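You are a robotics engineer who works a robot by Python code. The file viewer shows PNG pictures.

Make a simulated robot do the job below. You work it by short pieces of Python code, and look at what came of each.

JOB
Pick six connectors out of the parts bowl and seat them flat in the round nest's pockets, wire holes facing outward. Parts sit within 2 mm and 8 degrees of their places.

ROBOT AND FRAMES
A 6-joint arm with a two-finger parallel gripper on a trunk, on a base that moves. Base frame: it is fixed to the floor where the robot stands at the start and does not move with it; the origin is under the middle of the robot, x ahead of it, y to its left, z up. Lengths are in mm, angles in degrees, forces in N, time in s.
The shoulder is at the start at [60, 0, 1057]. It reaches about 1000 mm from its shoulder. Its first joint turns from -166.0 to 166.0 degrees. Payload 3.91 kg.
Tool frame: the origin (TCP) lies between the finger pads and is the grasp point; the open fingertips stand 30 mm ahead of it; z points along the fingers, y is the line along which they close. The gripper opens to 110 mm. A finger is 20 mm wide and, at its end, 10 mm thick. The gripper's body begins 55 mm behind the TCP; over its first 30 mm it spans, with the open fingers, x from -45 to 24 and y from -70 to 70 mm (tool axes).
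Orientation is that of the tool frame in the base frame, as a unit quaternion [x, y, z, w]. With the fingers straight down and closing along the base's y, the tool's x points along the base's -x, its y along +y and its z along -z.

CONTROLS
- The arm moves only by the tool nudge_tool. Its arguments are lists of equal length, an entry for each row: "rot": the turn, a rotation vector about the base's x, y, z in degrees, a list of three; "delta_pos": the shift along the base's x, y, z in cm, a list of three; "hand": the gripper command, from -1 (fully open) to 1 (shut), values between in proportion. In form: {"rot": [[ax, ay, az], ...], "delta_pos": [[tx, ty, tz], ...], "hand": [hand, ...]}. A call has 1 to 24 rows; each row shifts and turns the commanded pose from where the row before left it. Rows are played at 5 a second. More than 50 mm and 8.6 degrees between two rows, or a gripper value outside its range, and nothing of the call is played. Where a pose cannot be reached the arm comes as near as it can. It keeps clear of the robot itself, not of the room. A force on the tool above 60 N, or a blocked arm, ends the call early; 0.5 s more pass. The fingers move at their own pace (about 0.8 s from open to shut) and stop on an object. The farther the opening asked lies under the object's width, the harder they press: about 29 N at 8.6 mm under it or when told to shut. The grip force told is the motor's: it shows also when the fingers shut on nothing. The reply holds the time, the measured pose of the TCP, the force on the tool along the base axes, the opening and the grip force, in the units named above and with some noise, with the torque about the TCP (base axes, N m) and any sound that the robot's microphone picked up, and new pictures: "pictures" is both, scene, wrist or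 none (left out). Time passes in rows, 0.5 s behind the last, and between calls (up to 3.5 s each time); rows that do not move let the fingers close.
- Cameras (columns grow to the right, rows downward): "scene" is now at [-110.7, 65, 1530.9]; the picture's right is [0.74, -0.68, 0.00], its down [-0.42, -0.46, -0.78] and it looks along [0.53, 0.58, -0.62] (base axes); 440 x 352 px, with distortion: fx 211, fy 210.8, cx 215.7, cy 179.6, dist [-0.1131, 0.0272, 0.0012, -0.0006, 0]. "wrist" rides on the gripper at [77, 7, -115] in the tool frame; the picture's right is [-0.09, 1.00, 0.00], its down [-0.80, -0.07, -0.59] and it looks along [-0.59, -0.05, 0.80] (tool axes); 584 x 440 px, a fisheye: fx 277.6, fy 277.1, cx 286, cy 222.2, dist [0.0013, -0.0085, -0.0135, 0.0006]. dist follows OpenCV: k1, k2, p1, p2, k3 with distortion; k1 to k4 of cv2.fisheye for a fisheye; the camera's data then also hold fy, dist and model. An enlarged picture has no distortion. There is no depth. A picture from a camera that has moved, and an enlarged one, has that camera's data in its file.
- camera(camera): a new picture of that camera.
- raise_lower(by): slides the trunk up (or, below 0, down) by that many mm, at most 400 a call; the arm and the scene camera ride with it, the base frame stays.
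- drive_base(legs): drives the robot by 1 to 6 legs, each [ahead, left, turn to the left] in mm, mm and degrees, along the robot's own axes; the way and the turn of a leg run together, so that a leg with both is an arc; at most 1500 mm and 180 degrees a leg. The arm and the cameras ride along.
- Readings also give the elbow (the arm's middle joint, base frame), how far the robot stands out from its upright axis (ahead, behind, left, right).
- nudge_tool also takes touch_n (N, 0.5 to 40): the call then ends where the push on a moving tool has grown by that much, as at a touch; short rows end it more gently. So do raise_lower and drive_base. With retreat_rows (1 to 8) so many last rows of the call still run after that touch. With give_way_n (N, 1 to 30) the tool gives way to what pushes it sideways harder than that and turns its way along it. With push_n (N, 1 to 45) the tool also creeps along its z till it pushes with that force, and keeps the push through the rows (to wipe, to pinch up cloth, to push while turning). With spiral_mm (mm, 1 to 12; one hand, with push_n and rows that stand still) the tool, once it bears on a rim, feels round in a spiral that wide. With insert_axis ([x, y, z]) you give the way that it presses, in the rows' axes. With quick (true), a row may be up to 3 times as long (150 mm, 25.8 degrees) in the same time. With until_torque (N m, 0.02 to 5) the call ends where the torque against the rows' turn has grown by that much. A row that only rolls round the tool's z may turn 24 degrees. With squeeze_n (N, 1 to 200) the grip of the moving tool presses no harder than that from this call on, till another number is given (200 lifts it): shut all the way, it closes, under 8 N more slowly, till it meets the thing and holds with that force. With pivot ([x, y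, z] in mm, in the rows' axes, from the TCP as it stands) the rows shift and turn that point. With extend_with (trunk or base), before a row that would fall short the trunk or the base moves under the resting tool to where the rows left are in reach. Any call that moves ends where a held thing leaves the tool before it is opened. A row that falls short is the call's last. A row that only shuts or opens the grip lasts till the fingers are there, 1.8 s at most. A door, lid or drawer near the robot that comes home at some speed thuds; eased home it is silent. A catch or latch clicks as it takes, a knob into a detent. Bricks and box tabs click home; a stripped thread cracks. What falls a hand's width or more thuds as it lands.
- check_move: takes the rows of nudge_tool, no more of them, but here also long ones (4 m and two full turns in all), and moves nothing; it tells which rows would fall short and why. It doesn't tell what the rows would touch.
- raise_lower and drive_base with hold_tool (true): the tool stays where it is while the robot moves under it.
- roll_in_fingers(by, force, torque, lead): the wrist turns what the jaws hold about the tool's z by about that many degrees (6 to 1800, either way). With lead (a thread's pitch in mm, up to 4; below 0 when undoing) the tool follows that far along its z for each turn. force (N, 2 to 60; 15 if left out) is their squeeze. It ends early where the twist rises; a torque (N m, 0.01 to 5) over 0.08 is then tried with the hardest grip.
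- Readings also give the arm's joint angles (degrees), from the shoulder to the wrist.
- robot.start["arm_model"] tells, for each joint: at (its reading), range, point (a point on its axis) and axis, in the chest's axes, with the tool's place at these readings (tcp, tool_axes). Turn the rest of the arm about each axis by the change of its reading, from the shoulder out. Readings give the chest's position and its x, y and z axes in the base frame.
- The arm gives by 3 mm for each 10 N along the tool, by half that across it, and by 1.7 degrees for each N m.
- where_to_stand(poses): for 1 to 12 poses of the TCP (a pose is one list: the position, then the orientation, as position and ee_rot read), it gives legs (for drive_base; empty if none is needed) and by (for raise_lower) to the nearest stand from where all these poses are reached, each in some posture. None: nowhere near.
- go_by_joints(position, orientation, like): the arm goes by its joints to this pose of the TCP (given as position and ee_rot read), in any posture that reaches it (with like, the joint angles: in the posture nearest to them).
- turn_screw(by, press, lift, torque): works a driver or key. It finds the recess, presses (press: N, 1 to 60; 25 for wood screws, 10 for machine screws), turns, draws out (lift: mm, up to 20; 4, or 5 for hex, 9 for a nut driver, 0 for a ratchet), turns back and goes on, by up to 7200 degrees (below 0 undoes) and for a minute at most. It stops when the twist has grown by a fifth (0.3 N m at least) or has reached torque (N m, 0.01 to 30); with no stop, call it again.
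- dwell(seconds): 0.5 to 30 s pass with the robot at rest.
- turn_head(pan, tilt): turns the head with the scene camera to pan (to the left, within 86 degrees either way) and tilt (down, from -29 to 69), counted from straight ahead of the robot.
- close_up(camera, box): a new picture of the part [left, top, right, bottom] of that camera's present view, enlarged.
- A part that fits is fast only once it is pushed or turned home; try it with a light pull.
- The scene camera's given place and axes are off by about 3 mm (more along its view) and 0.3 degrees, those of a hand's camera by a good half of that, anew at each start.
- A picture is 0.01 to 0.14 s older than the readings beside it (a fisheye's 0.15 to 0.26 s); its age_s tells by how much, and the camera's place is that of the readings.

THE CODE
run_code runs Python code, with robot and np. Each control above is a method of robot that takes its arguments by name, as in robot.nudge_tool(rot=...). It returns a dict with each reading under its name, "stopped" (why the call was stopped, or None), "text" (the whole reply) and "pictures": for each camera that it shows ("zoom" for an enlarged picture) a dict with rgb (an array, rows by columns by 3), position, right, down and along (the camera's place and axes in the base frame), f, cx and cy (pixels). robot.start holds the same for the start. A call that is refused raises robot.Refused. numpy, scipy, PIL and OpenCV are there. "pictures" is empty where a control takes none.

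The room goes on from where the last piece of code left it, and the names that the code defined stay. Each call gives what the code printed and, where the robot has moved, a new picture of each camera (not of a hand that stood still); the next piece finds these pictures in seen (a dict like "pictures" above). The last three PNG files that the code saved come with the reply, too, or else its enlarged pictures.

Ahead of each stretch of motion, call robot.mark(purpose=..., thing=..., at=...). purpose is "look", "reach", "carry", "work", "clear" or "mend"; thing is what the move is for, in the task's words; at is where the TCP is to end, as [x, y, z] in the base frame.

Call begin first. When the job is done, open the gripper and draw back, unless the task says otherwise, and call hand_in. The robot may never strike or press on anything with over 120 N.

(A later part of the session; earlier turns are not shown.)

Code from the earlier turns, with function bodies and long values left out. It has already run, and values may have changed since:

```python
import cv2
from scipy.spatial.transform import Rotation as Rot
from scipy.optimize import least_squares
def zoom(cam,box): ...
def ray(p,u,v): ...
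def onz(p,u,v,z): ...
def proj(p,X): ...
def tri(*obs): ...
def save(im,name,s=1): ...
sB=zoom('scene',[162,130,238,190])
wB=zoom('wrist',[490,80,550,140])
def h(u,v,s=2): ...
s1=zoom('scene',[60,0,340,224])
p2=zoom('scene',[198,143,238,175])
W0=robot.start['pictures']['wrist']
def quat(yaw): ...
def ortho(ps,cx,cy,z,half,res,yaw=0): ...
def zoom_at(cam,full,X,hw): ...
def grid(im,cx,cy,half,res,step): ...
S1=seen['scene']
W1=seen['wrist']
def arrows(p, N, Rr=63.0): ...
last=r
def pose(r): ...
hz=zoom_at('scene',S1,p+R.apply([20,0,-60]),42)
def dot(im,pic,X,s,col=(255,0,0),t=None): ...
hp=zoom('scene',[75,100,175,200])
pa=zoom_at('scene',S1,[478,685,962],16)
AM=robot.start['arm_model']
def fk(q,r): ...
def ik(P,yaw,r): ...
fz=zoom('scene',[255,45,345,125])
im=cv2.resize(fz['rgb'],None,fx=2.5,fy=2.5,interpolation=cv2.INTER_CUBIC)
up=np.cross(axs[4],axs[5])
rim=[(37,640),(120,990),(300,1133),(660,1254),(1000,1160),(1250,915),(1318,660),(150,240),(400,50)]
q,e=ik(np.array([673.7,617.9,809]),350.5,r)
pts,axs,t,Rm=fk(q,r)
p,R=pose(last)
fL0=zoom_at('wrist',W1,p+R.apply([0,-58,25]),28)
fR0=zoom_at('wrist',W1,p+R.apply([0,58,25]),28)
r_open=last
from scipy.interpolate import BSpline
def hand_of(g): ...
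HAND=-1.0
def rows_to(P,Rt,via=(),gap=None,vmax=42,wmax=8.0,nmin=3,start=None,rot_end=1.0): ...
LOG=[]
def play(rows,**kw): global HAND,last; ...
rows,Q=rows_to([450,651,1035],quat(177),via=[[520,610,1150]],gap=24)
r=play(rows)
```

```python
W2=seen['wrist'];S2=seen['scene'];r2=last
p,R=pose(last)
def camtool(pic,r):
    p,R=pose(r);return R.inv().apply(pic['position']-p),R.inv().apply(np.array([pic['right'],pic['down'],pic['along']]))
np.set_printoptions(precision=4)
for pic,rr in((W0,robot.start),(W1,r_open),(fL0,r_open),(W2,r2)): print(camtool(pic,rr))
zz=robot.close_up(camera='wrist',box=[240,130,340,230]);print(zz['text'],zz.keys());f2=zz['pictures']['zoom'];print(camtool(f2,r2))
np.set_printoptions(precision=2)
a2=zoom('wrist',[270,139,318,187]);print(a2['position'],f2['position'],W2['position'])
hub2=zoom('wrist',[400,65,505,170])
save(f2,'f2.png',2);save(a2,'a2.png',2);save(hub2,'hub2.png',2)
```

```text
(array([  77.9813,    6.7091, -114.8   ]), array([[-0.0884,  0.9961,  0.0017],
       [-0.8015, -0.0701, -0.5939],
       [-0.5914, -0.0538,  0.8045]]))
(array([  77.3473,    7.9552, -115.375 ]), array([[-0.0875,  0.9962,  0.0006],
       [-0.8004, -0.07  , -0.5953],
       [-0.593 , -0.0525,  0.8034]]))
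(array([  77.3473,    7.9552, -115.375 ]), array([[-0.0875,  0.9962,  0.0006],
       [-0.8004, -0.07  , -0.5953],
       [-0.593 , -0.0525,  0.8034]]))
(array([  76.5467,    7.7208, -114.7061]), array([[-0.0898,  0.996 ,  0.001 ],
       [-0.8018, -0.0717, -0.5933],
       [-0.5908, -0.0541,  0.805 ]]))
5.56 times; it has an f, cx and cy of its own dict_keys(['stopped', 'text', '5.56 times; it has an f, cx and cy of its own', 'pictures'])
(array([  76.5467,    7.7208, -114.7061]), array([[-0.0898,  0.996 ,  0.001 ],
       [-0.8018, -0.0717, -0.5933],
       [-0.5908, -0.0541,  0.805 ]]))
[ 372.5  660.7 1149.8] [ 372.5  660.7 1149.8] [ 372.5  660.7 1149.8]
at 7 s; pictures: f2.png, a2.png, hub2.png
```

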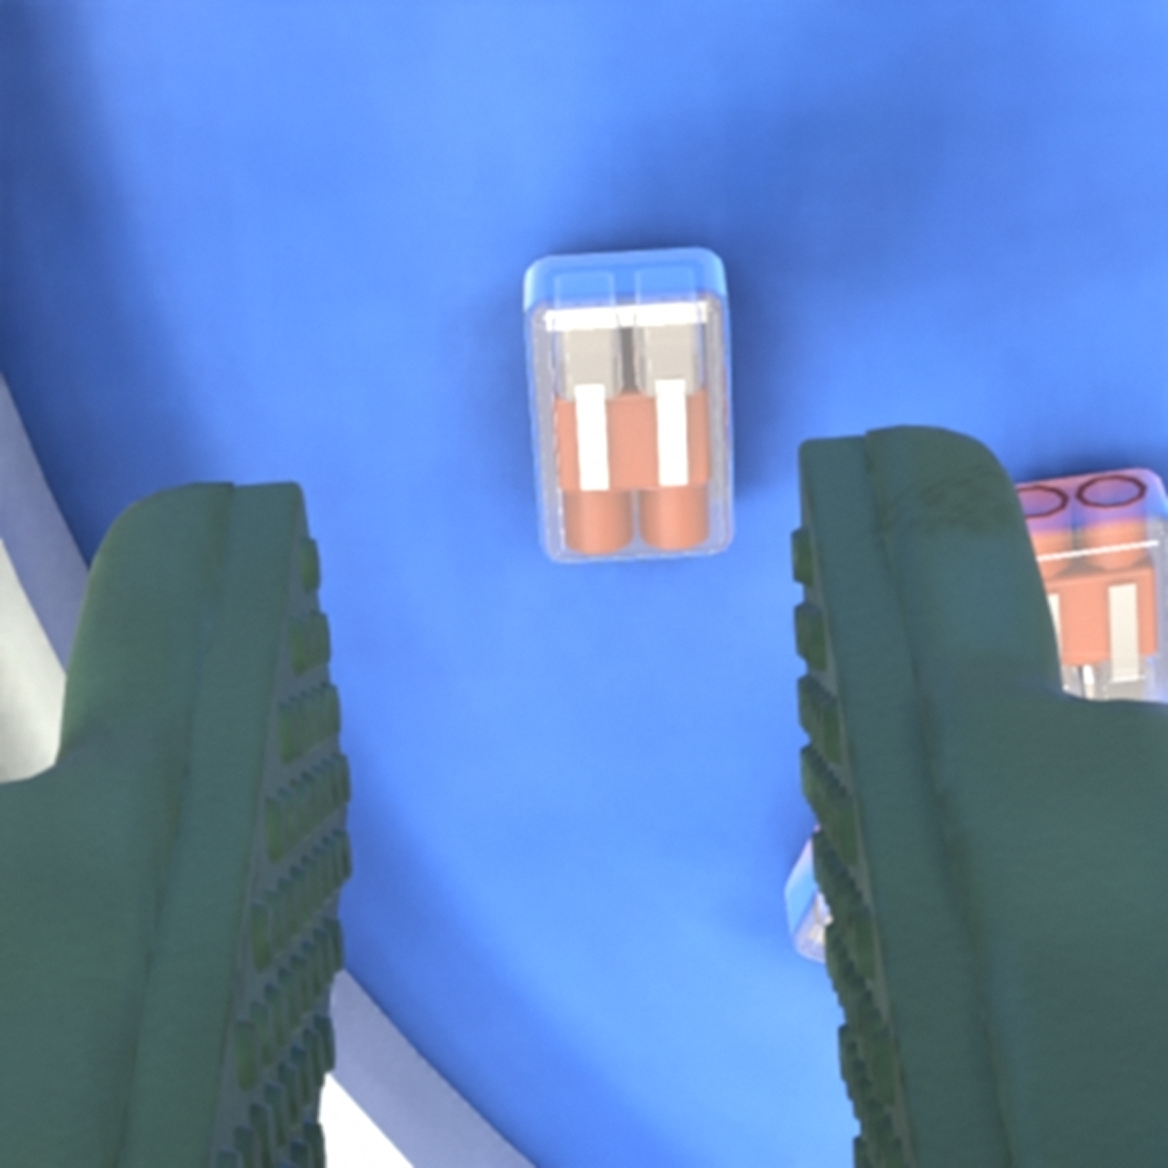

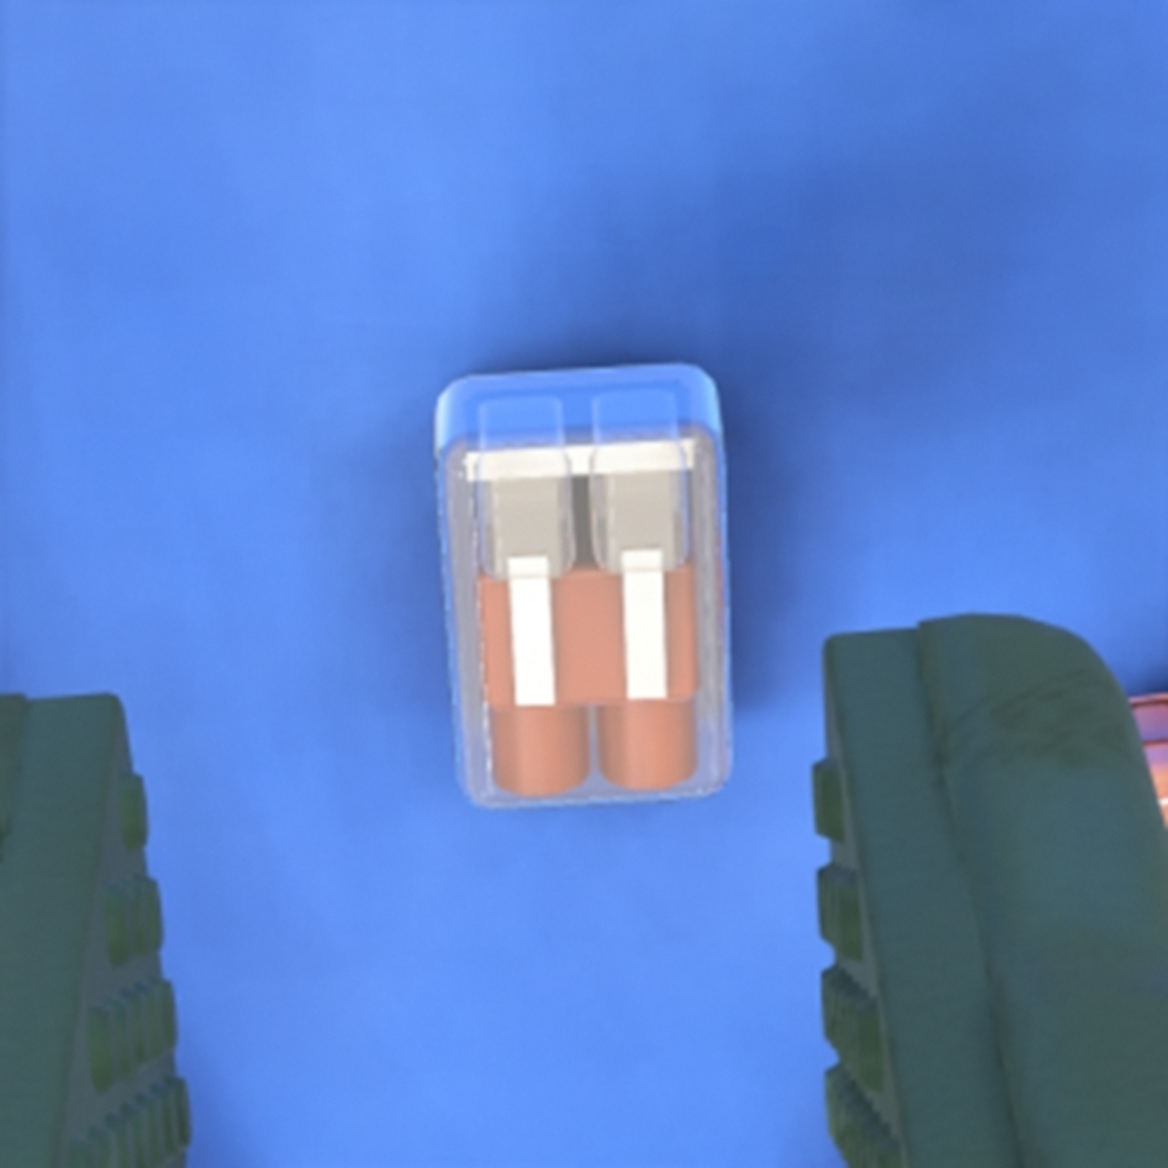

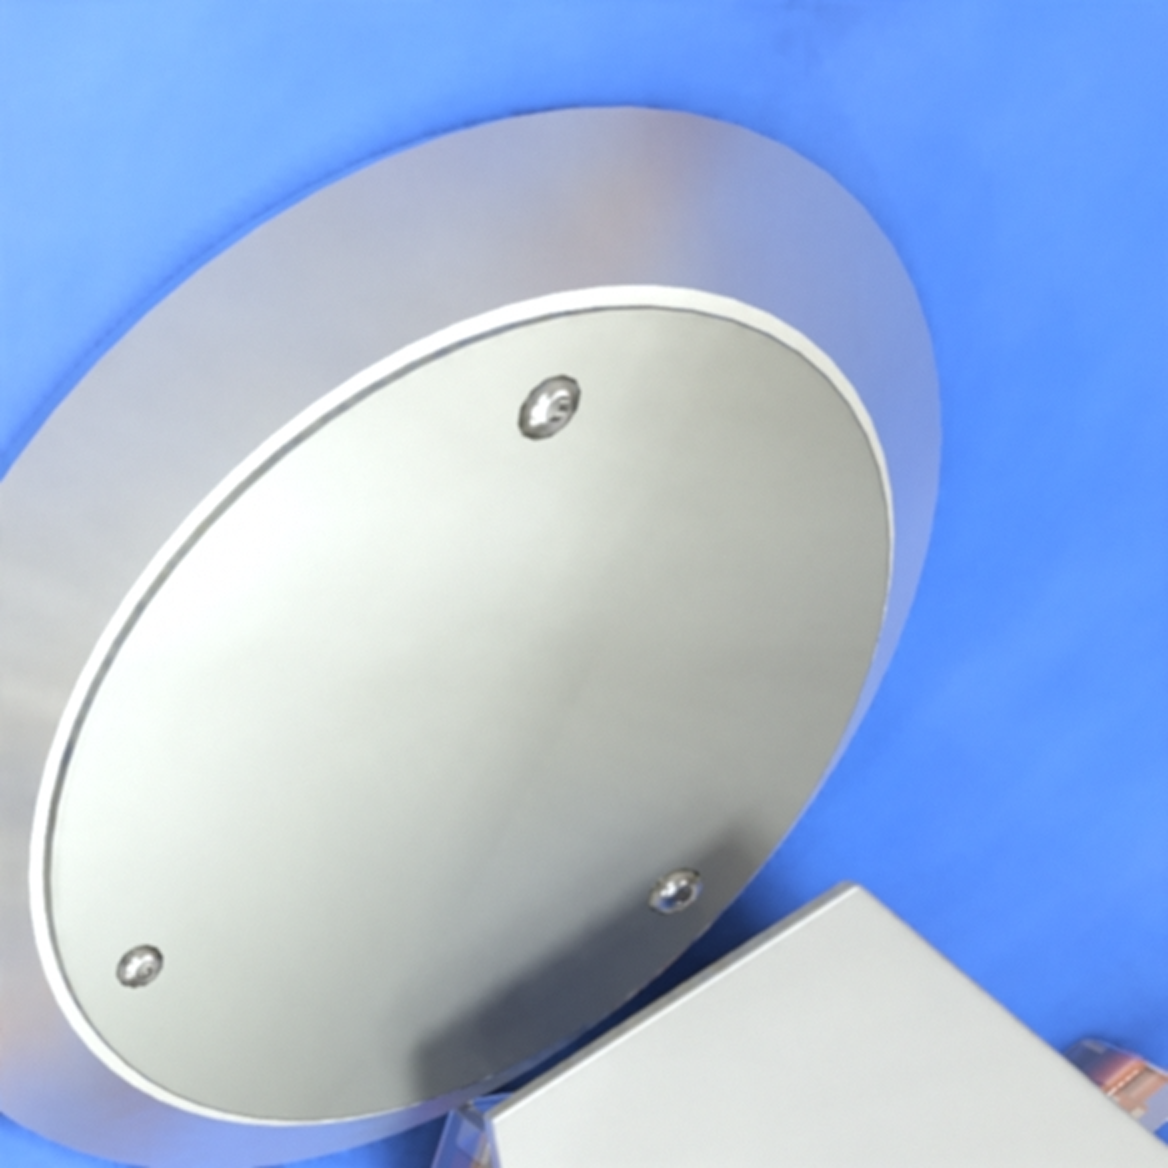

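```python
CT=[camtool(pic,rr) for pic,rr in((W0,robot.start),(W1,r_open),(W2,r2))]
CP=np.mean([c[0] for c in CT],0);CR=Rot.from_matrix(np.array([c[1].T for c in CT])).mean()
def tpose(pic):
    Rc=Rot.from_matrix(np.array([pic['right'],pic['down'],pic['along']]).T);R=Rc*CR.inv();return pic['position']-R.apply(CP),R
def intool(pic):
    q=dict(pic);M=CR.as_matrix();q.update(position=CP,right=M[:,0],down=M[:,1],along=M[:,2]);return q
print(CP,tpose(W2)[0],tpose(W2)[1].apply([0,0,1000]),tpose(W1)[0],tpose(W1)[1].apply([0,0,1000]))
for pic,uv in ((fL0,(349,155)),(fL0,(418,377)),(fR0,(281,153)),(fR0,(246,392)),(f2,h(301,482)),(f2,h(799,441))):
    print(onz(intool(pic),*uv,30))
def sh(pic,d): q=intool(pic);q['position']=CP+np.array(d);return q
print(tri((sh(fL0,[0,43.05,0]),349,155),(intool(f2),*h(301,482))),tri((sh(fR0,[0,-43.05,0]),281,153),(intool(f2),*h(799,441))))
print('hub, wrist-wrist; wrist-scene')
for w0,w2,uv in [((736,432),(549,407),(547,625)),((582,604),(139,966),(737,731)),((724,566),(676,891),(733,514))]:
    print(tri((wB,*h(*w0,1.5)),(hub2,*h(*w2))),tri((S1,*proj(S1,[431+(uv[0]-660)*.28,776-(uv[1]-660)*.28,965])[0]),(hub2,*h(*w2))))
def boxpts(x,y,z,yaw,L,W,H):
    c_,s_=np.cos(np.radians(yaw)),np.sin(np.radians(yaw))
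    return np.array([[x+a*L/2*c_-b*W/2*s_,y+a*L/2*s_+b*W/2*c_,z+k*H] for k in(0,1) for a,b in((1,1),(1,-1),(-1,-1),(-1,1))])
def drawbox(im,pic,B,s,col=(255,255,0),off=(0,0)):
    uv=((proj(pic,B)-off+.5)*s-.5)
    for i,j in [(0,1),(1,2),(2,3),(3,0),(4,5),(5,6),(6,7),(7,4),(0,4),(1,5),(2,6),(3,7)]:
        cv2.line(im,tuple(np.round(uv[i]*16).astype(int).tolist()),tuple(np.round(uv[j]*16).astype(int).tolist()),col,1,cv2.LINE_AA,4)
def view(pic,X,half,n=600):
    # re-aim a picture at X, upright, showing +-half mm
    a=np.array(X,float)-pic['position'];d=np.linalg.norm(a);a/=d;rt=np.cross(a,[0,0,1.]);rt/=np.linalg.norm(rt);dn=np.cross(a,rt)
    f=n/2/half*d;q=dict(position=pic['position'],right=rt,down=dn,along=a,f=f,cx=(n-1)/2,cy=(n-1)/2)
    U,V=np.meshgrid(np.arange(n)-q['cx'],np.arange(n)-q['cy']);Xs=pic['position']+100*(a+U.reshape(-1,1)/f*rt+V.reshape(-1,1)/f*dn)
    uv=proj(pic,Xs).reshape(n,n,2).astype(np.float32);q['rgb']=cv2.remap(pic['rgb'],uv[...,0],uv[...,1],cv2.INTER_CUBIC);return q
XA,e=tri((a2,*h(586,588)),(pa,*h(534,697,2.5)));print(XA,e,tri((a2,*h(586,588)),(wB,*h(360,673,1.5))),tri((a2,*h(586,588)),(p2,*h(576,629,2.5))))
vs=[view(pc,XA,15) for pc in (a2,pa)];ims=[]
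for v in vs:
    im=v['rgb'].copy();drawbox(im,v,boxpts(XA[0],XA[1],XA[2]-4.5,-5,17.5,11.8,9),1);ims.append(np.vstack([v['rgb'],im]))
save(np.hstack(ims),'fit.png')
```

```text
[  77.29    7.46 -114.96] [ 449.62  649.15 1035.06] [    2.92     0.15 -1000.  ] [ 766.72  463.89 1215.43] [   -0.6     -1.69 -1000.  ]
[  9.61 -53.82  30.  ]
[ -9.7  -54.03  30.  ]
[ 9.62 57.77 30.  ]
[-9.71 57.59 30.  ]
[  9.56 -10.8   30.  ]
[ 9.58 14.64 30.  ]
(array([  9.55, -10.81,  30.08]), [0.020981774148472056, 0.02098177414844984]) (array([ 9.74, 14.62, 29.7 ]), [0.018004719530172467, 0.01800471953017826])
hub, wrist-wrist; wrist-scene
(array([397.07, 774.32, 978.56]), [0.4427412797416526, 0.44274127974175237]) (array([398.45, 781.4 , 968.76]), [0.6021780094905926, 0.6021780094905553])
(array([448.66, 743.92, 979.48]), [0.652920095917159, 0.6529200959170638]) (array([449.13, 745.72, 976.1 ]), [1.5631666118285685, 1.5631666118285412])
(array([448.64, 804.28, 978.98]), [0.4716684394388479, 0.4716684394386767]) (array([450.97, 811.56, 970.36]), [1.8122963301621622, 1.8122963301622992])
[455.01 654.74 963.19] [1.5776010211423523, 1.5776010211423181] (array([455.16, 654.7 , 965.97]), [0.30738230736989797, 0.3073823073697017]) (array([455.48, 655.22, 963.29]), [1.2176653343942665, 1.2176653343943764])
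at 7 s; pictures: fit.png
```

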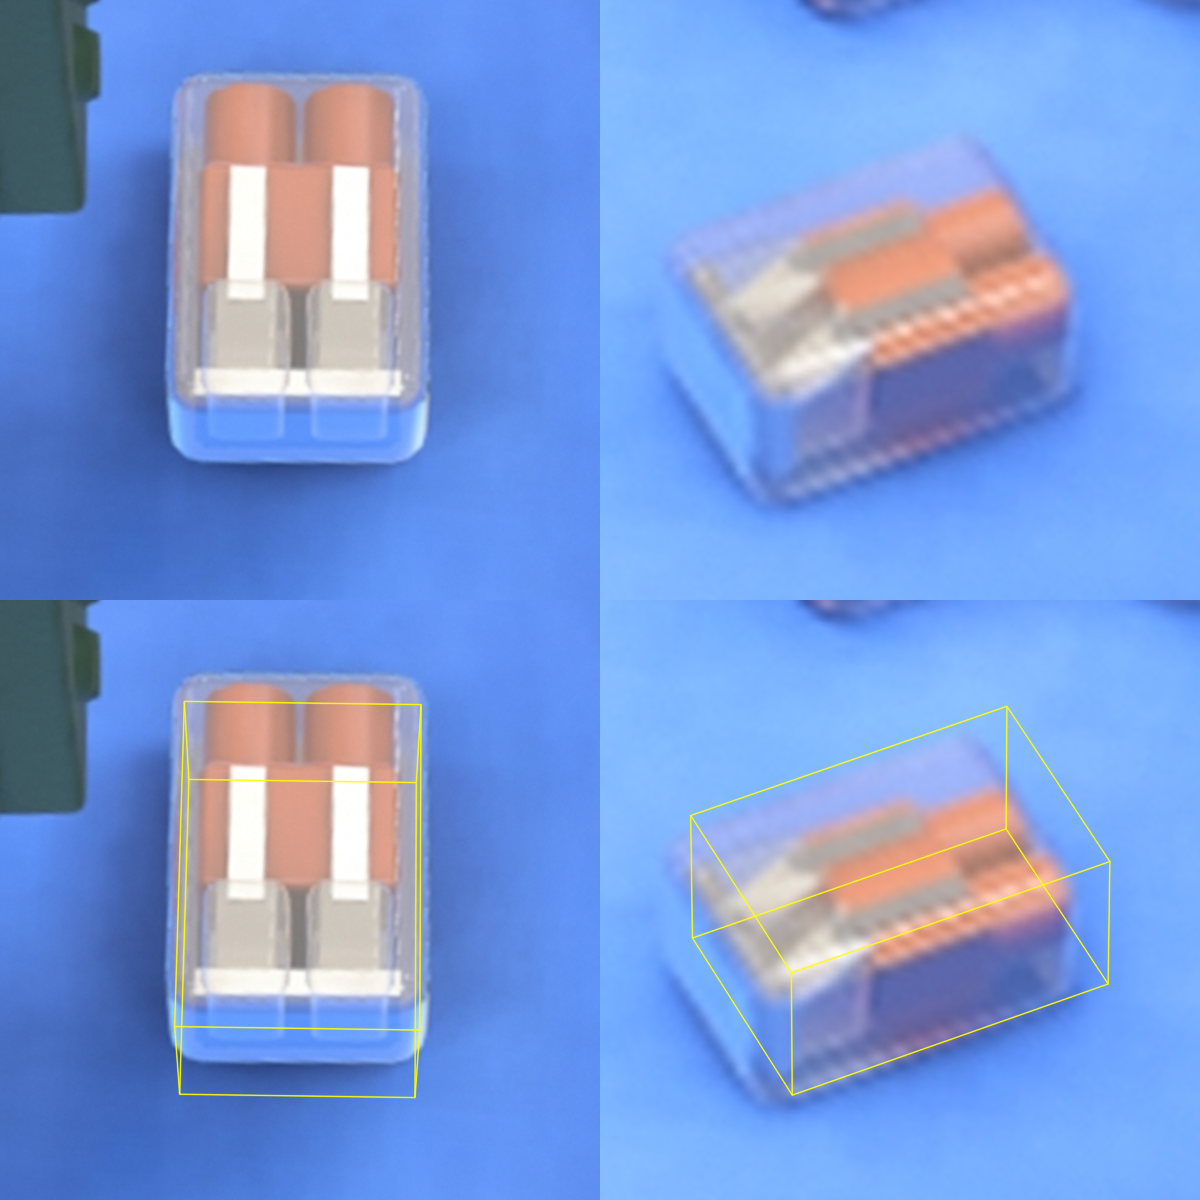

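```python
from scipy.ndimage import map_coordinates,gaussian_filter
from scipy.optimize import minimize
from scipy.spatial import ConvexHull
DC=np.array([0.05,-1.9,0.05])
def fix(pic):
    if pic.get('fixed'): return pic
    q=dict(pic);p,R=tpose(pic);q['position']=pic['position']+R.apply(DC);q['fixed']=True;q['tp']=p;q['tR']=R;return q
def rbox(x,y,z,yaw,L,W,H,rr=1.2):
    pts=[]
    for a,b,a0 in((1,1,0),(-1,1,90),(-1,-1,180),(1,-1,270)):
        for t in np.radians(a0+np.arange(0,91,22.5)): pts.append([a*(L/2-rr)+rr*np.cos(t),b*(W/2-rr)+rr*np.sin(t)])
    pts=np.array(pts);c_,s_=np.cos(np.radians(yaw)),np.sin(np.radians(yaw));pts=pts@np.array([[c_,s_],[-s_,c_]])+[x,y]
    return np.vstack([np.c_[pts,np.full(len(pts),z)],np.c_[pts,np.full(len(pts),z+H)]])
def sil(v,B,n=200):
    uv=proj(v,B);hv=uv[ConvexHull(uv).vertices];hv=np.vstack([hv,hv[:1]]);L=np.r_[0,np.cumsum(np.linalg.norm(np.diff(hv,axis=0),axis=1))]
    s=np.linspace(0,L[-1],n,endpoint=False);P=np.stack([np.interp(s,L,hv[:,i]) for i in(0,1)],1)
    T=np.roll(P,-1,0)-np.roll(P,1,0);T/=np.linalg.norm(T,axis=1)[:,None];return P,np.c_[T[:,1],-T[:,0]]
def escore(v,B,d,sg):
    key='g%g'%sg
    if key not in v: v[key]=[gaussian_filter(v['rgb'][...,c].astype(float),sg) for c in range(3)]
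    P,Nn=sil(v,B);o=P+d*Nn;i=P-d*Nn
    df=np.stack([map_coordinates(g,i[:,::-1].T,order=1,mode='nearest')-map_coordinates(g,o[:,::-1].T,order=1,mode='nearest') for g in v[key]],1)
    o2=P+3*d*Nn
    d2=np.stack([map_coordinates(g,o2[:,::-1].T,order=1,mode='nearest')-map_coordinates(g,o[:,::-1].T,order=1,mode='nearest') for g in v[key]],1)
    return np.sqrt(np.linalg.norm(df,axis=1)+2).mean()-.7*np.sqrt(np.linalg.norm(d2,axis=1)+2).mean()
def drawsil(v,B,col=(255,255,0),im=None):
    im=v['rgb'].copy() if im is None else im;P,_=sil(v,B,120)
    for u,w in P: cv2.circle(im,(int(round(u*16)),int(round(w*16))),12,col,-1,cv2.LINE_AA,4)
    return im
def nm(f,x0,st):
    x0=np.array(x0,float);return minimize(f,x0,method='Nelder-Mead',options=dict(initial_simplex=np.vstack([x0,x0+np.diag(st)]),xatol=.005,fatol=1e-4)).x
a2f=fix(a2);wBf=fix(wB);hub2f=fix(hub2)
print(tri((a2f,*h(586,588)),(wBf,*h(360,673,1.5))))
for w0,w2 in [((736,432),(549,407)),((582,604),(139,966)),((724,566),(676,891))]: print(tri((wBf,*h(*w0,1.5)),(hub2f,*h(*w2))))
ZF=961.5
Xs=onz(pa,*h(534,697,2.5),ZF+4.5);v=view(pa,Xs,15)
x=[Xs[0],Xs[1],-4,18,12.4,9]
for d,sg in((10,5),(6,3)): x=nm(lambda x:-escore(v,rbox(x[0],x[1],ZF,*x[2:]),d,sg),x,[.4,.4,2,.4,.4,.4])
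print('scene',x);i1=drawsil(v,rbox(x[0],x[1],ZF,*x[2:]));Hs=x[5]
Xw=onz(a2f,*h(586,588),ZF+4.5);v=view(a2f,Xw,15);x=[Xw[0],Xw[1],-4,18,12.4]
for d,sg in((6,3),(3,1.5)): x=nm(lambda x:-escore(v,rbox(x[0],x[1],ZF,*x[2:],Hs),d,sg),x,[.4,.4,2,.4,.4])
print('wrist',x);i2=drawsil(v,rbox(x[0],x[1],ZF,*x[2:],Hs));save(np.hstack([i1,i2]),'fit.png')
tl2=[fix(zoom_at('wrist',W2,[X,Y,966],42)) for X,Y in((455,660),(470,700),(510,720),(520,770),(415,670),(375,705),(350,785))]
om=ortho(tl2,465,720,970,105,.17);save(grid(om,465,720,105,.17,20),'bowl2.png')
```

```text
(array([454.88, 652.79, 966.02]), [0.38394308148576334, 0.3839430814858463])
(array([396.81, 772.26, 978.7 ]), [0.5248968035125029, 0.5248968035125766])
(array([448.35, 741.89, 979.63]), [0.7191939922917773, 0.7191939922917426])
(array([448.3 , 802.08, 979.24]), [0.5260017110136714, 0.5260017110135882])
scene [451.63 651.56  -4.9   16.63  11.87   9.54]
wrist [455.15 652.88  -4.58  16.72  12.57]
at 7 s; pictures: fit.png, bowl2.png
```

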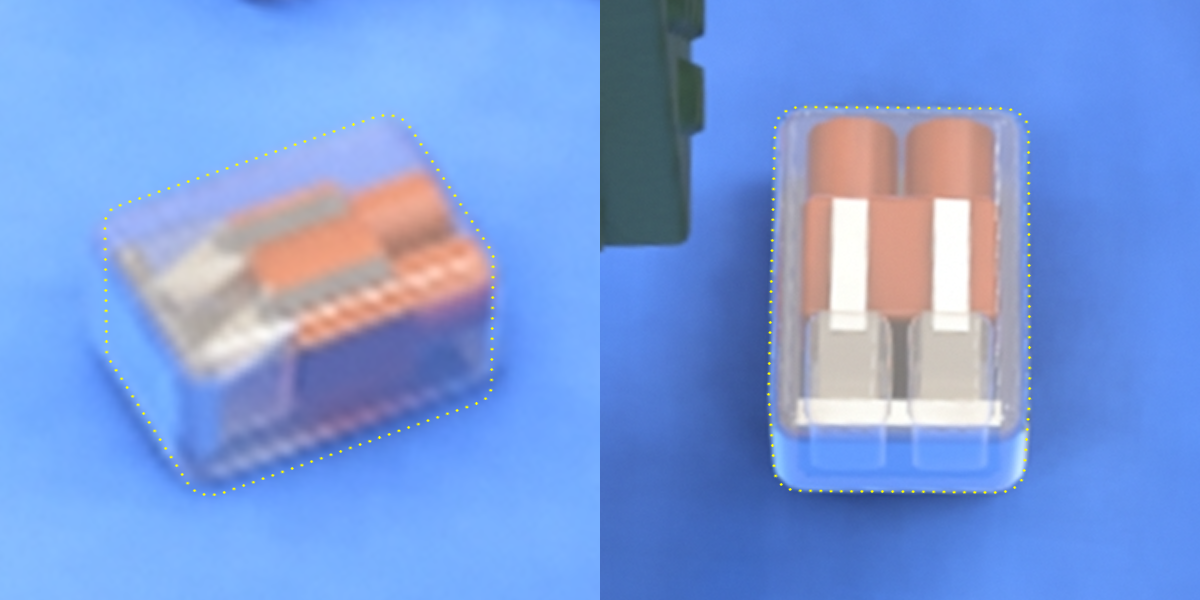

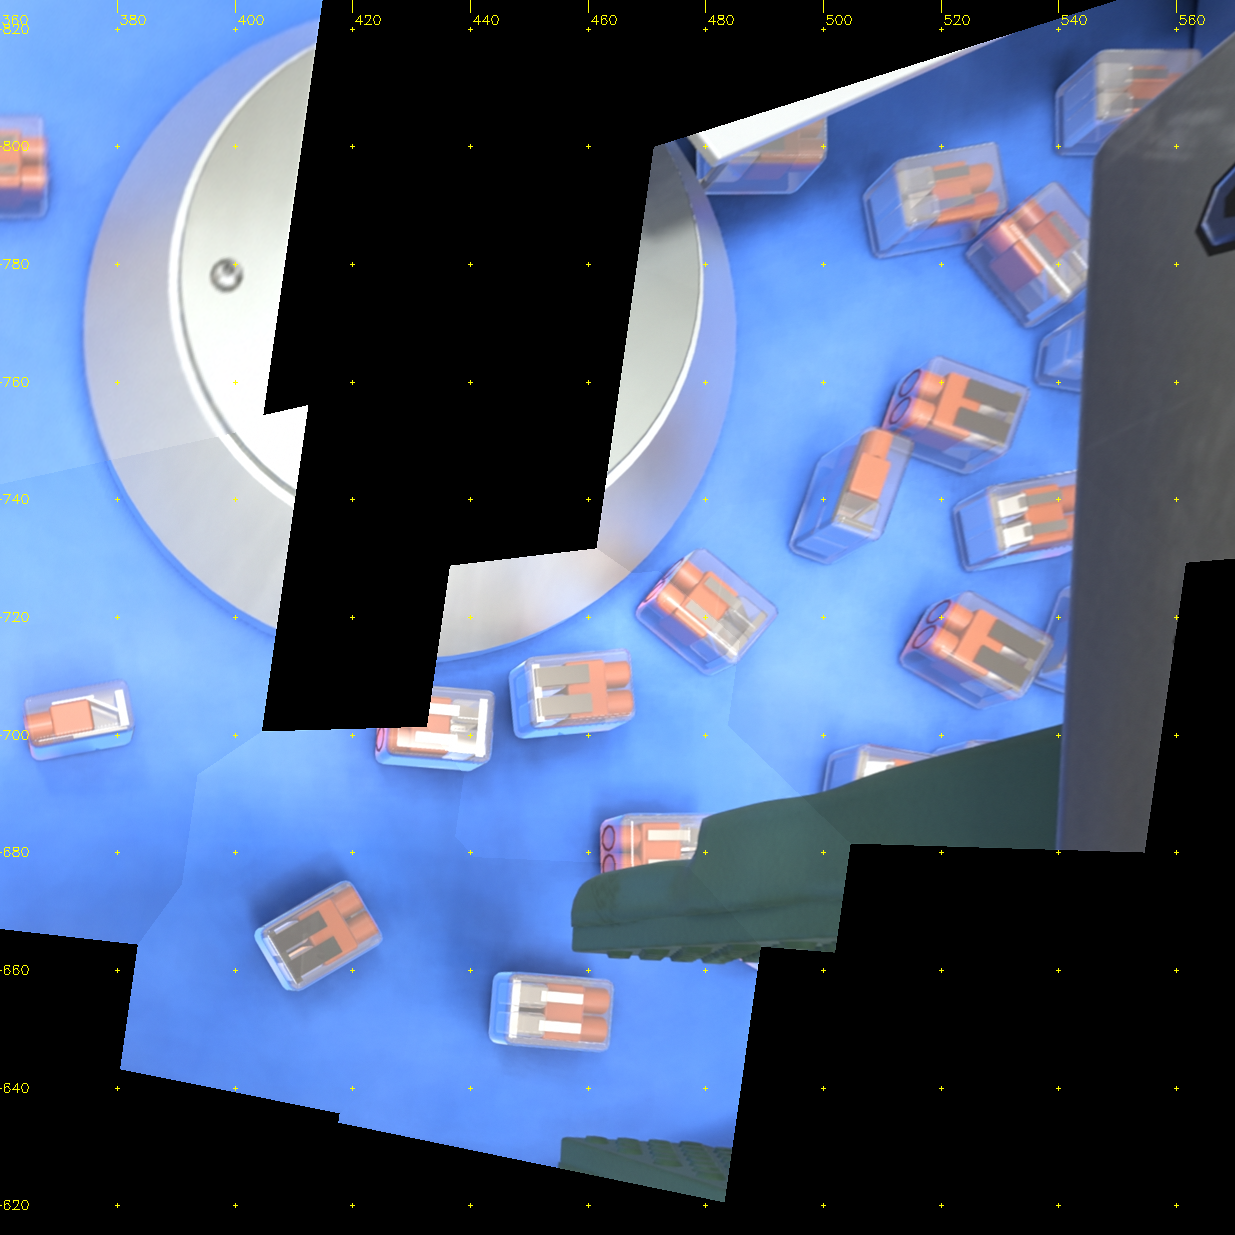

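```python
e2=fix(zoom_at('wrist',W2,[373,704,967],24));v=view(e2,[373.5,704,967.5],15);x=[373.5,704,9,17.7,8]
for d,sg in((6,3),(3,1.5)): x=nm(lambda x:-escore(v,rbox(x[0],x[1],ZF,*x[2:],12.3,.6),d,sg),x,[.4,.4,2,.4,.4])
print(x);save(np.hstack([drawsil(v,rbox(x[0],x[1],ZF,*x[2:],12.3,.6)),grid(ortho(e2,x[0],x[1],ZF+12.3,15,.05,x[2]),0,0,15,.05,2)]),'edge.png')
b2=fix(zoom_at('wrist',W2,[414,666,967],24));m2=fix(zoom_at('wrist',W2,[445,705,967],36))
def here():
    global WC
    WC=robot.camera(camera='wrist')['pictures']['wrist'];return tpose(WC)
def yawof(R): x=R.apply([1,0,0]);return np.degrees(np.arctan2(x[1],x[0]))%360
def rep(T=None):
    p,R=here();print('cam-derived',p,'yaw %.2f'%yawof(R),'z',R.apply([0,0,1000])[:2],'' if T is None else ('err',p-np.array(T)));return p,R
st=rep()
T=[455.15,652.9,ZF+30+4.2]
rows,Q=rows_to(T,quat(175.4),via=[[T[0],T[1],1015]],gap=21,vmax=14,start=st)
robot.mark(purpose='reach',thing='first connector',at=T)
play(rows);rep(T)
a3=fix(zoom('wrist',[245,130,335,220]));save(a3,'a3.png',2)
s3=zoom_at('scene',S1,[455,653,966],14);save(s3,'s3.png',2)
```

```text
[373.07 704.21  10.89  18.36   5.59]
cam-derived [ 449.62  649.15 1035.06] yaw 176.95 z [2.92 0.15] 
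t 8.6 pos [454.3 652.  997.5] yaw 175.87 z [   -2.       0.07 -1000.  ] F [-0.4, -0.6, -0.1] gap 20.9 grip 0.1 stopped None []
cam-derived [454.55 651.52 996.04] yaw 175.84 z [0.05 0.52] ('err', array([-0.6 , -1.38,  0.34]))
at 9 s; pictures: scene, wrist, edge.png, a3.png, s3.png
```

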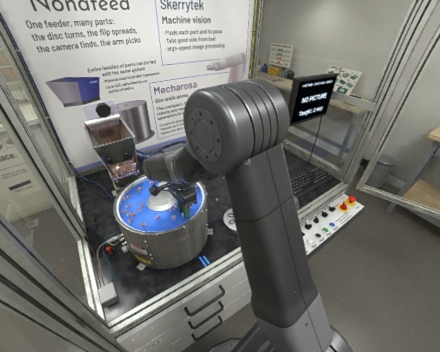

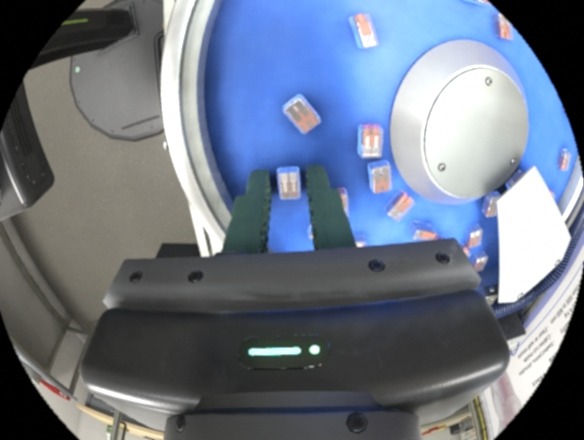

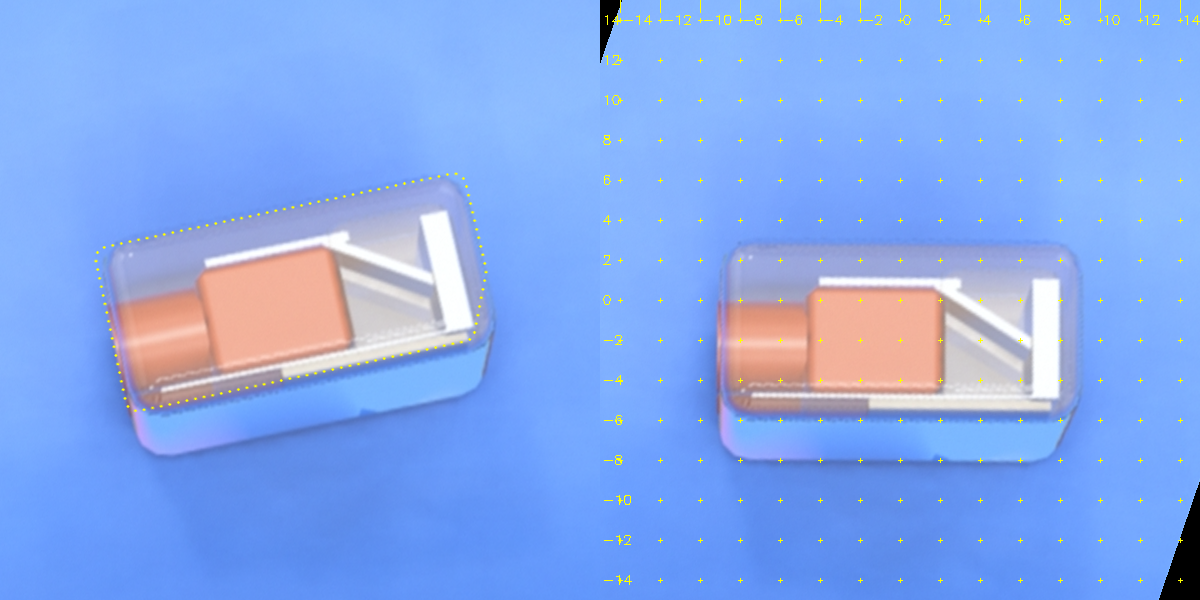

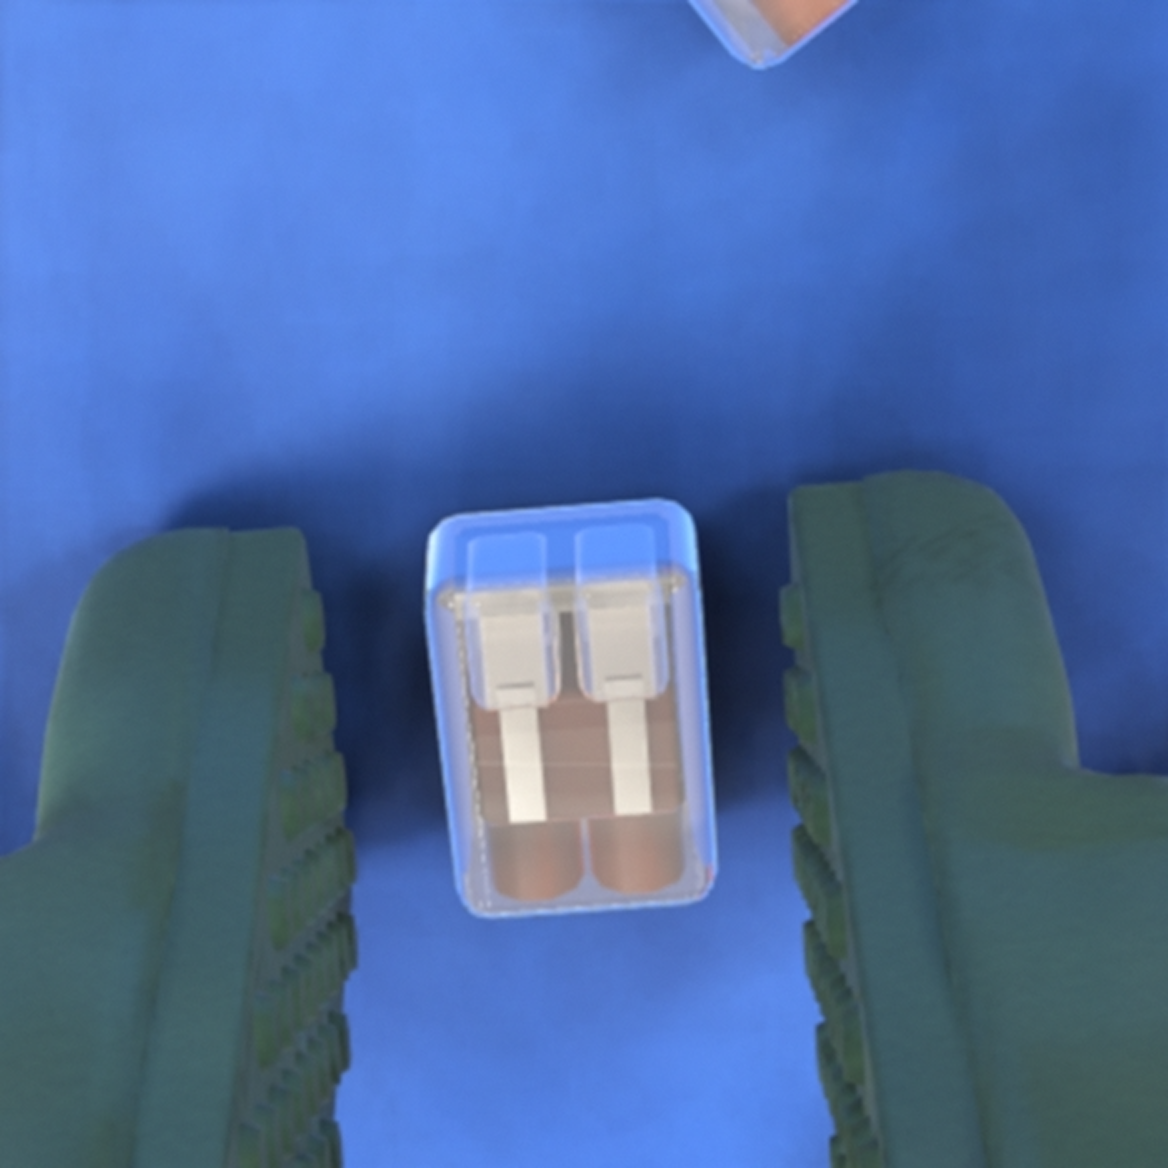

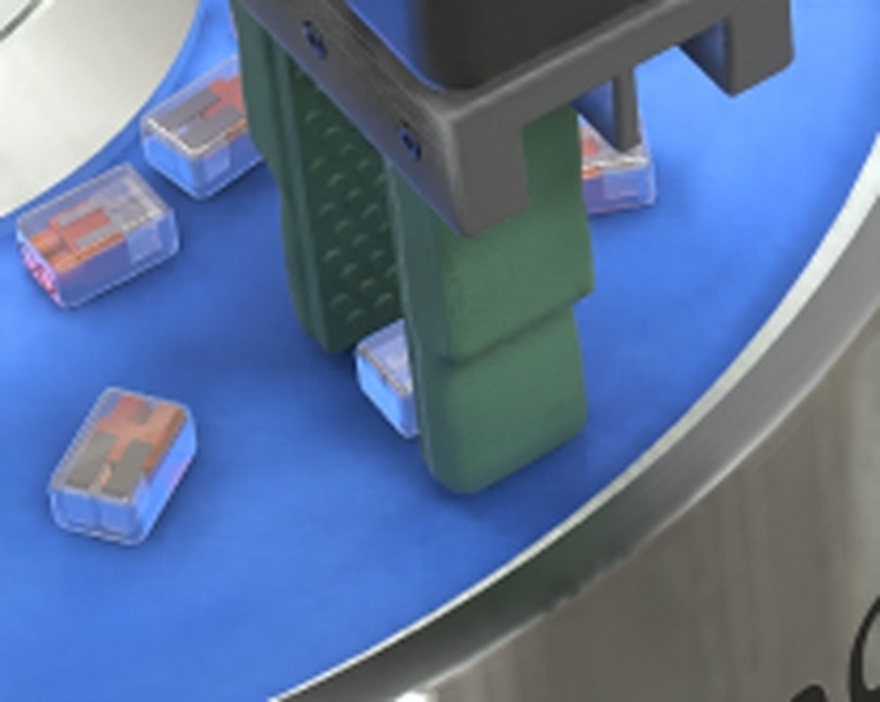

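```python
W3=WC;p,R=tpose(W3)
PL,PW,PH=18.0,12.4,8.4
def rbox(x,y,z,yaw,L=None,W=None,H=None,rr=1.1):
    L=L or PL;W=W or PW;H=H or PH;out=[]
    for k in (0,1):
      for el in np.radians([0,30,60,90]):
        for a,b,a0 in((1,1,0),(-1,1,90),(-1,-1,180),(1,-1,270)):
            for t in np.radians(a0+np.arange(0,91,30)):
                out.append([a*(L/2-rr)+rr*np.cos(el)*np.cos(t),b*(W/2-rr)+rr*np.cos(el)*np.sin(t),H/2+(2*k-1)*(H/2-rr+rr*np.sin(el))])
    return Rot.from_euler('z',yaw,degrees=True).apply(out)+[x,y,z]
RB=rbox(0,0,0,0)
def part(x,y,z,yaw): return Rot.from_euler('z',yaw,degrees=True).apply(RB)+[x,y,z]
def fitpart(pic,x,y,z,yaw,scene=False,rng=2.0):
    v=view(pic,[x,y,z+4.2],15);sc=((10,5),(6,3)) if scene else ((5,2.5),(3,1.5))
    best=max(((escore(v,part(x+a,y+b,z,yaw+c),*sc[0]),a,b,c) for a in np.arange(-rng,rng+.01,.33) for b in np.arange(-rng,rng+.01,.33) for c in(-3,0,3)))
    q=[x+best[1],y+best[2],yaw+best[3]]
    for d,sg in sc: q=nm(lambda q:-escore(v,part(q[0],q[1],z,q[2]),d,sg),q,[.15,.15,1])
    return q,drawsil(v,part(q[0],q[1],z,q[2]))
ims=[]
for pic,sc in((a2f,0),(a3,0)):
    q,im=fitpart(pic,455,652.8,ZF,-4.6,sc);print(q);ims.append(im)
qw=q
qs,im=fitpart(pa,451.6,651.6,ZF,-4.6,1);print(qs);ims.append(im)
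b3=fix(zoom_at('wrist',W3,[414,666,967],28));e3=fix(zoom_at('wrist',W3,[373,704,967],28))
for pic,sc,x0 in((b2,0,(414,666)),(b3,0,(414,666)),(s3,1,(411,665))):
    q,im=fitpart(pic,*x0,ZF,31,sc);print(q);ims.append(im)
save(np.vstack([np.hstack(ims[:3]),np.hstack(ims[3:])]),'fit.png',.8)
off=np.array([qs[0]-qw[0],qs[1]-qw[1],0])
s4=zoom_at('scene',S1,[452,652,966],8);v=view(s4,[452,652,966],28,1000);im=v['rgb'].copy()
for sy in(1,-1):
    for t in([9.65,11.3,30],[-9.65,11.3,30],[9.65,14.5,30],[9.65,11.3,20],[9.65,11.3,10]): dot(im,v,p+R.apply([t[0],sy*t[1],t[2]])+off,1)
drawsil(v,part(qs[0],qs[1],ZF,qs[2]),im=im);save(im,'s4.png')
hub3=fix(zoom('wrist',[425,65,535,180]))
save(np.hstack([grid(ortho(pc,431,772,979,45,.12),431,772,45,.12,10) for pc in(hub2f,hub3)]),'hub.png')
```

```text
[455.44 653.01  -4.4 ]
[455.63 652.16  -4.6 ]
[451.55 650.21  -9.74]
[414.91 665.85  30.28]
[414.92 664.99  30.57]
[411.86 665.23  30.72]
at 9 s; pictures: fit.png, s4.png, hub.png
```

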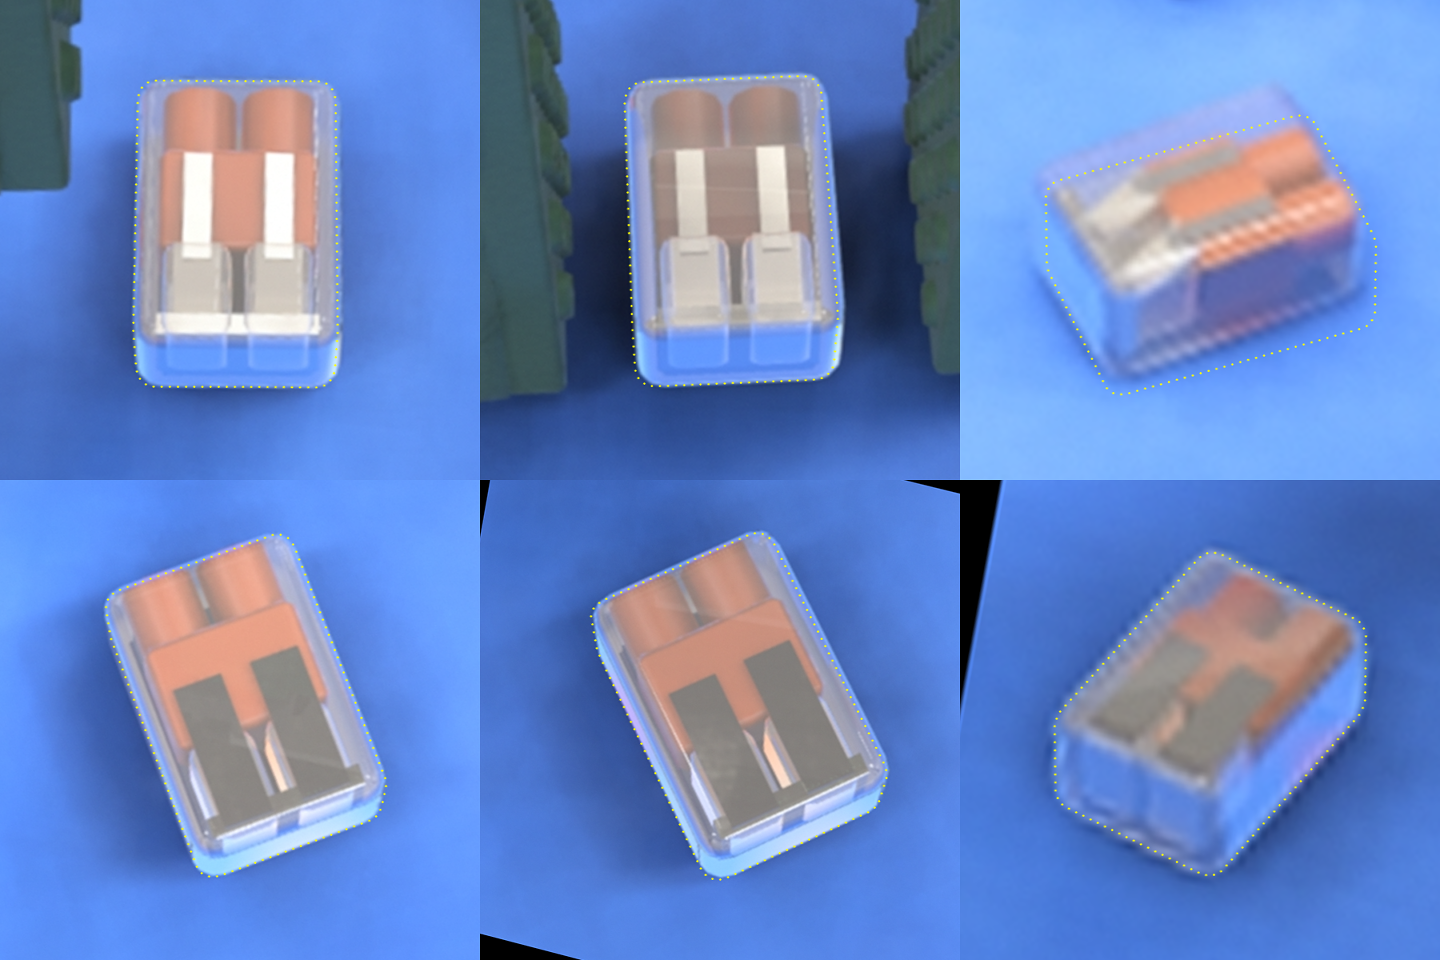

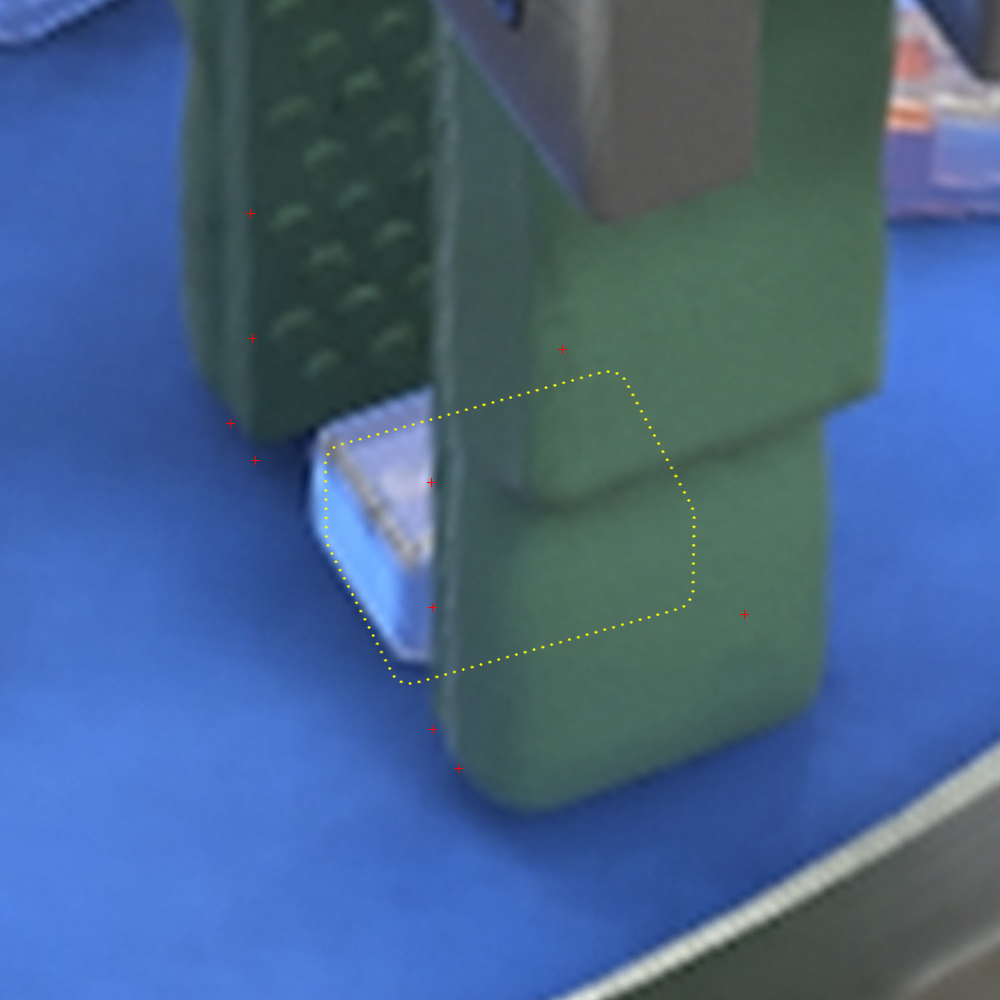

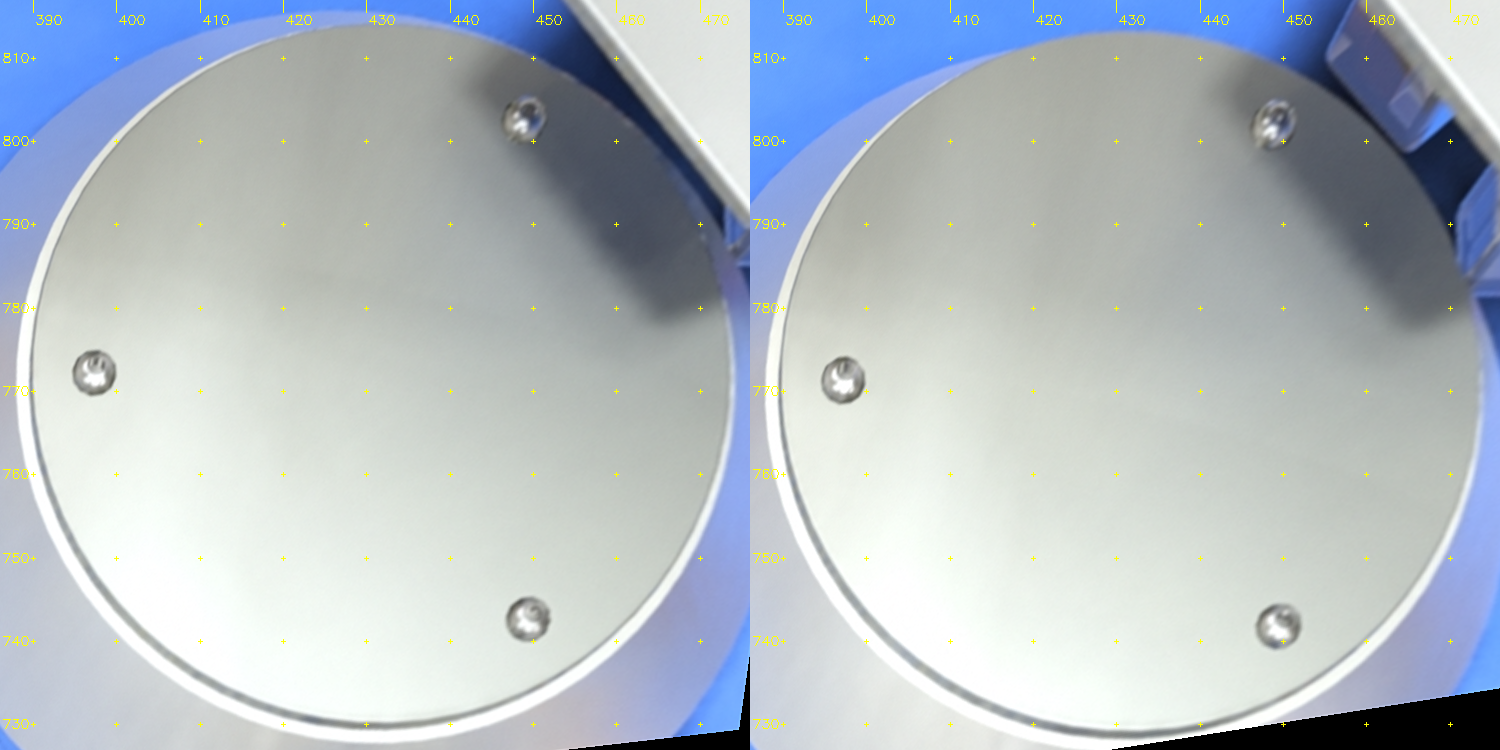

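```python
def grip(): return play(dict(rot=[[0,0,0]],delta_pos=[[0,0,0]],hand=[1.0]),squeeze_n=12)
grip();p,R=rep()
g1=fix(zoom('wrist',[245,130,335,220]))
q,im=fitpart(g1,p[0]+1,p[1],ZF,yawof(R)-180,rng=1.4);print(q,R.inv().apply([q[0]-p[0],q[1]-p[1],ZF-p[2]]));save(im,'g.png',1.5)
print(robot.camera(camera='wrist')['pictures']['wrist']['position'],robot.camera(camera='wrist')['pictures']['wrist']['position'])
```

```text
t 9.8 pos [454.6 653.6 996.3] yaw 175.76 z [  -2.22   -5.92 -999.98] F [-0.1, 0.1, -0.4] gap 11.8 grip 10.6 stopped None []
cam-derived [454.64 652.83 996.38] yaw 175.84 z [-0.08 -3.63] 
[455.18 652.57  -4.59] [-0.56 -0.09 34.88]
[ 378.1  666.3 1111.3] [ 378.1  666.3 1111.3]
at 10 s; pictures: scene, wrist, g.png
```

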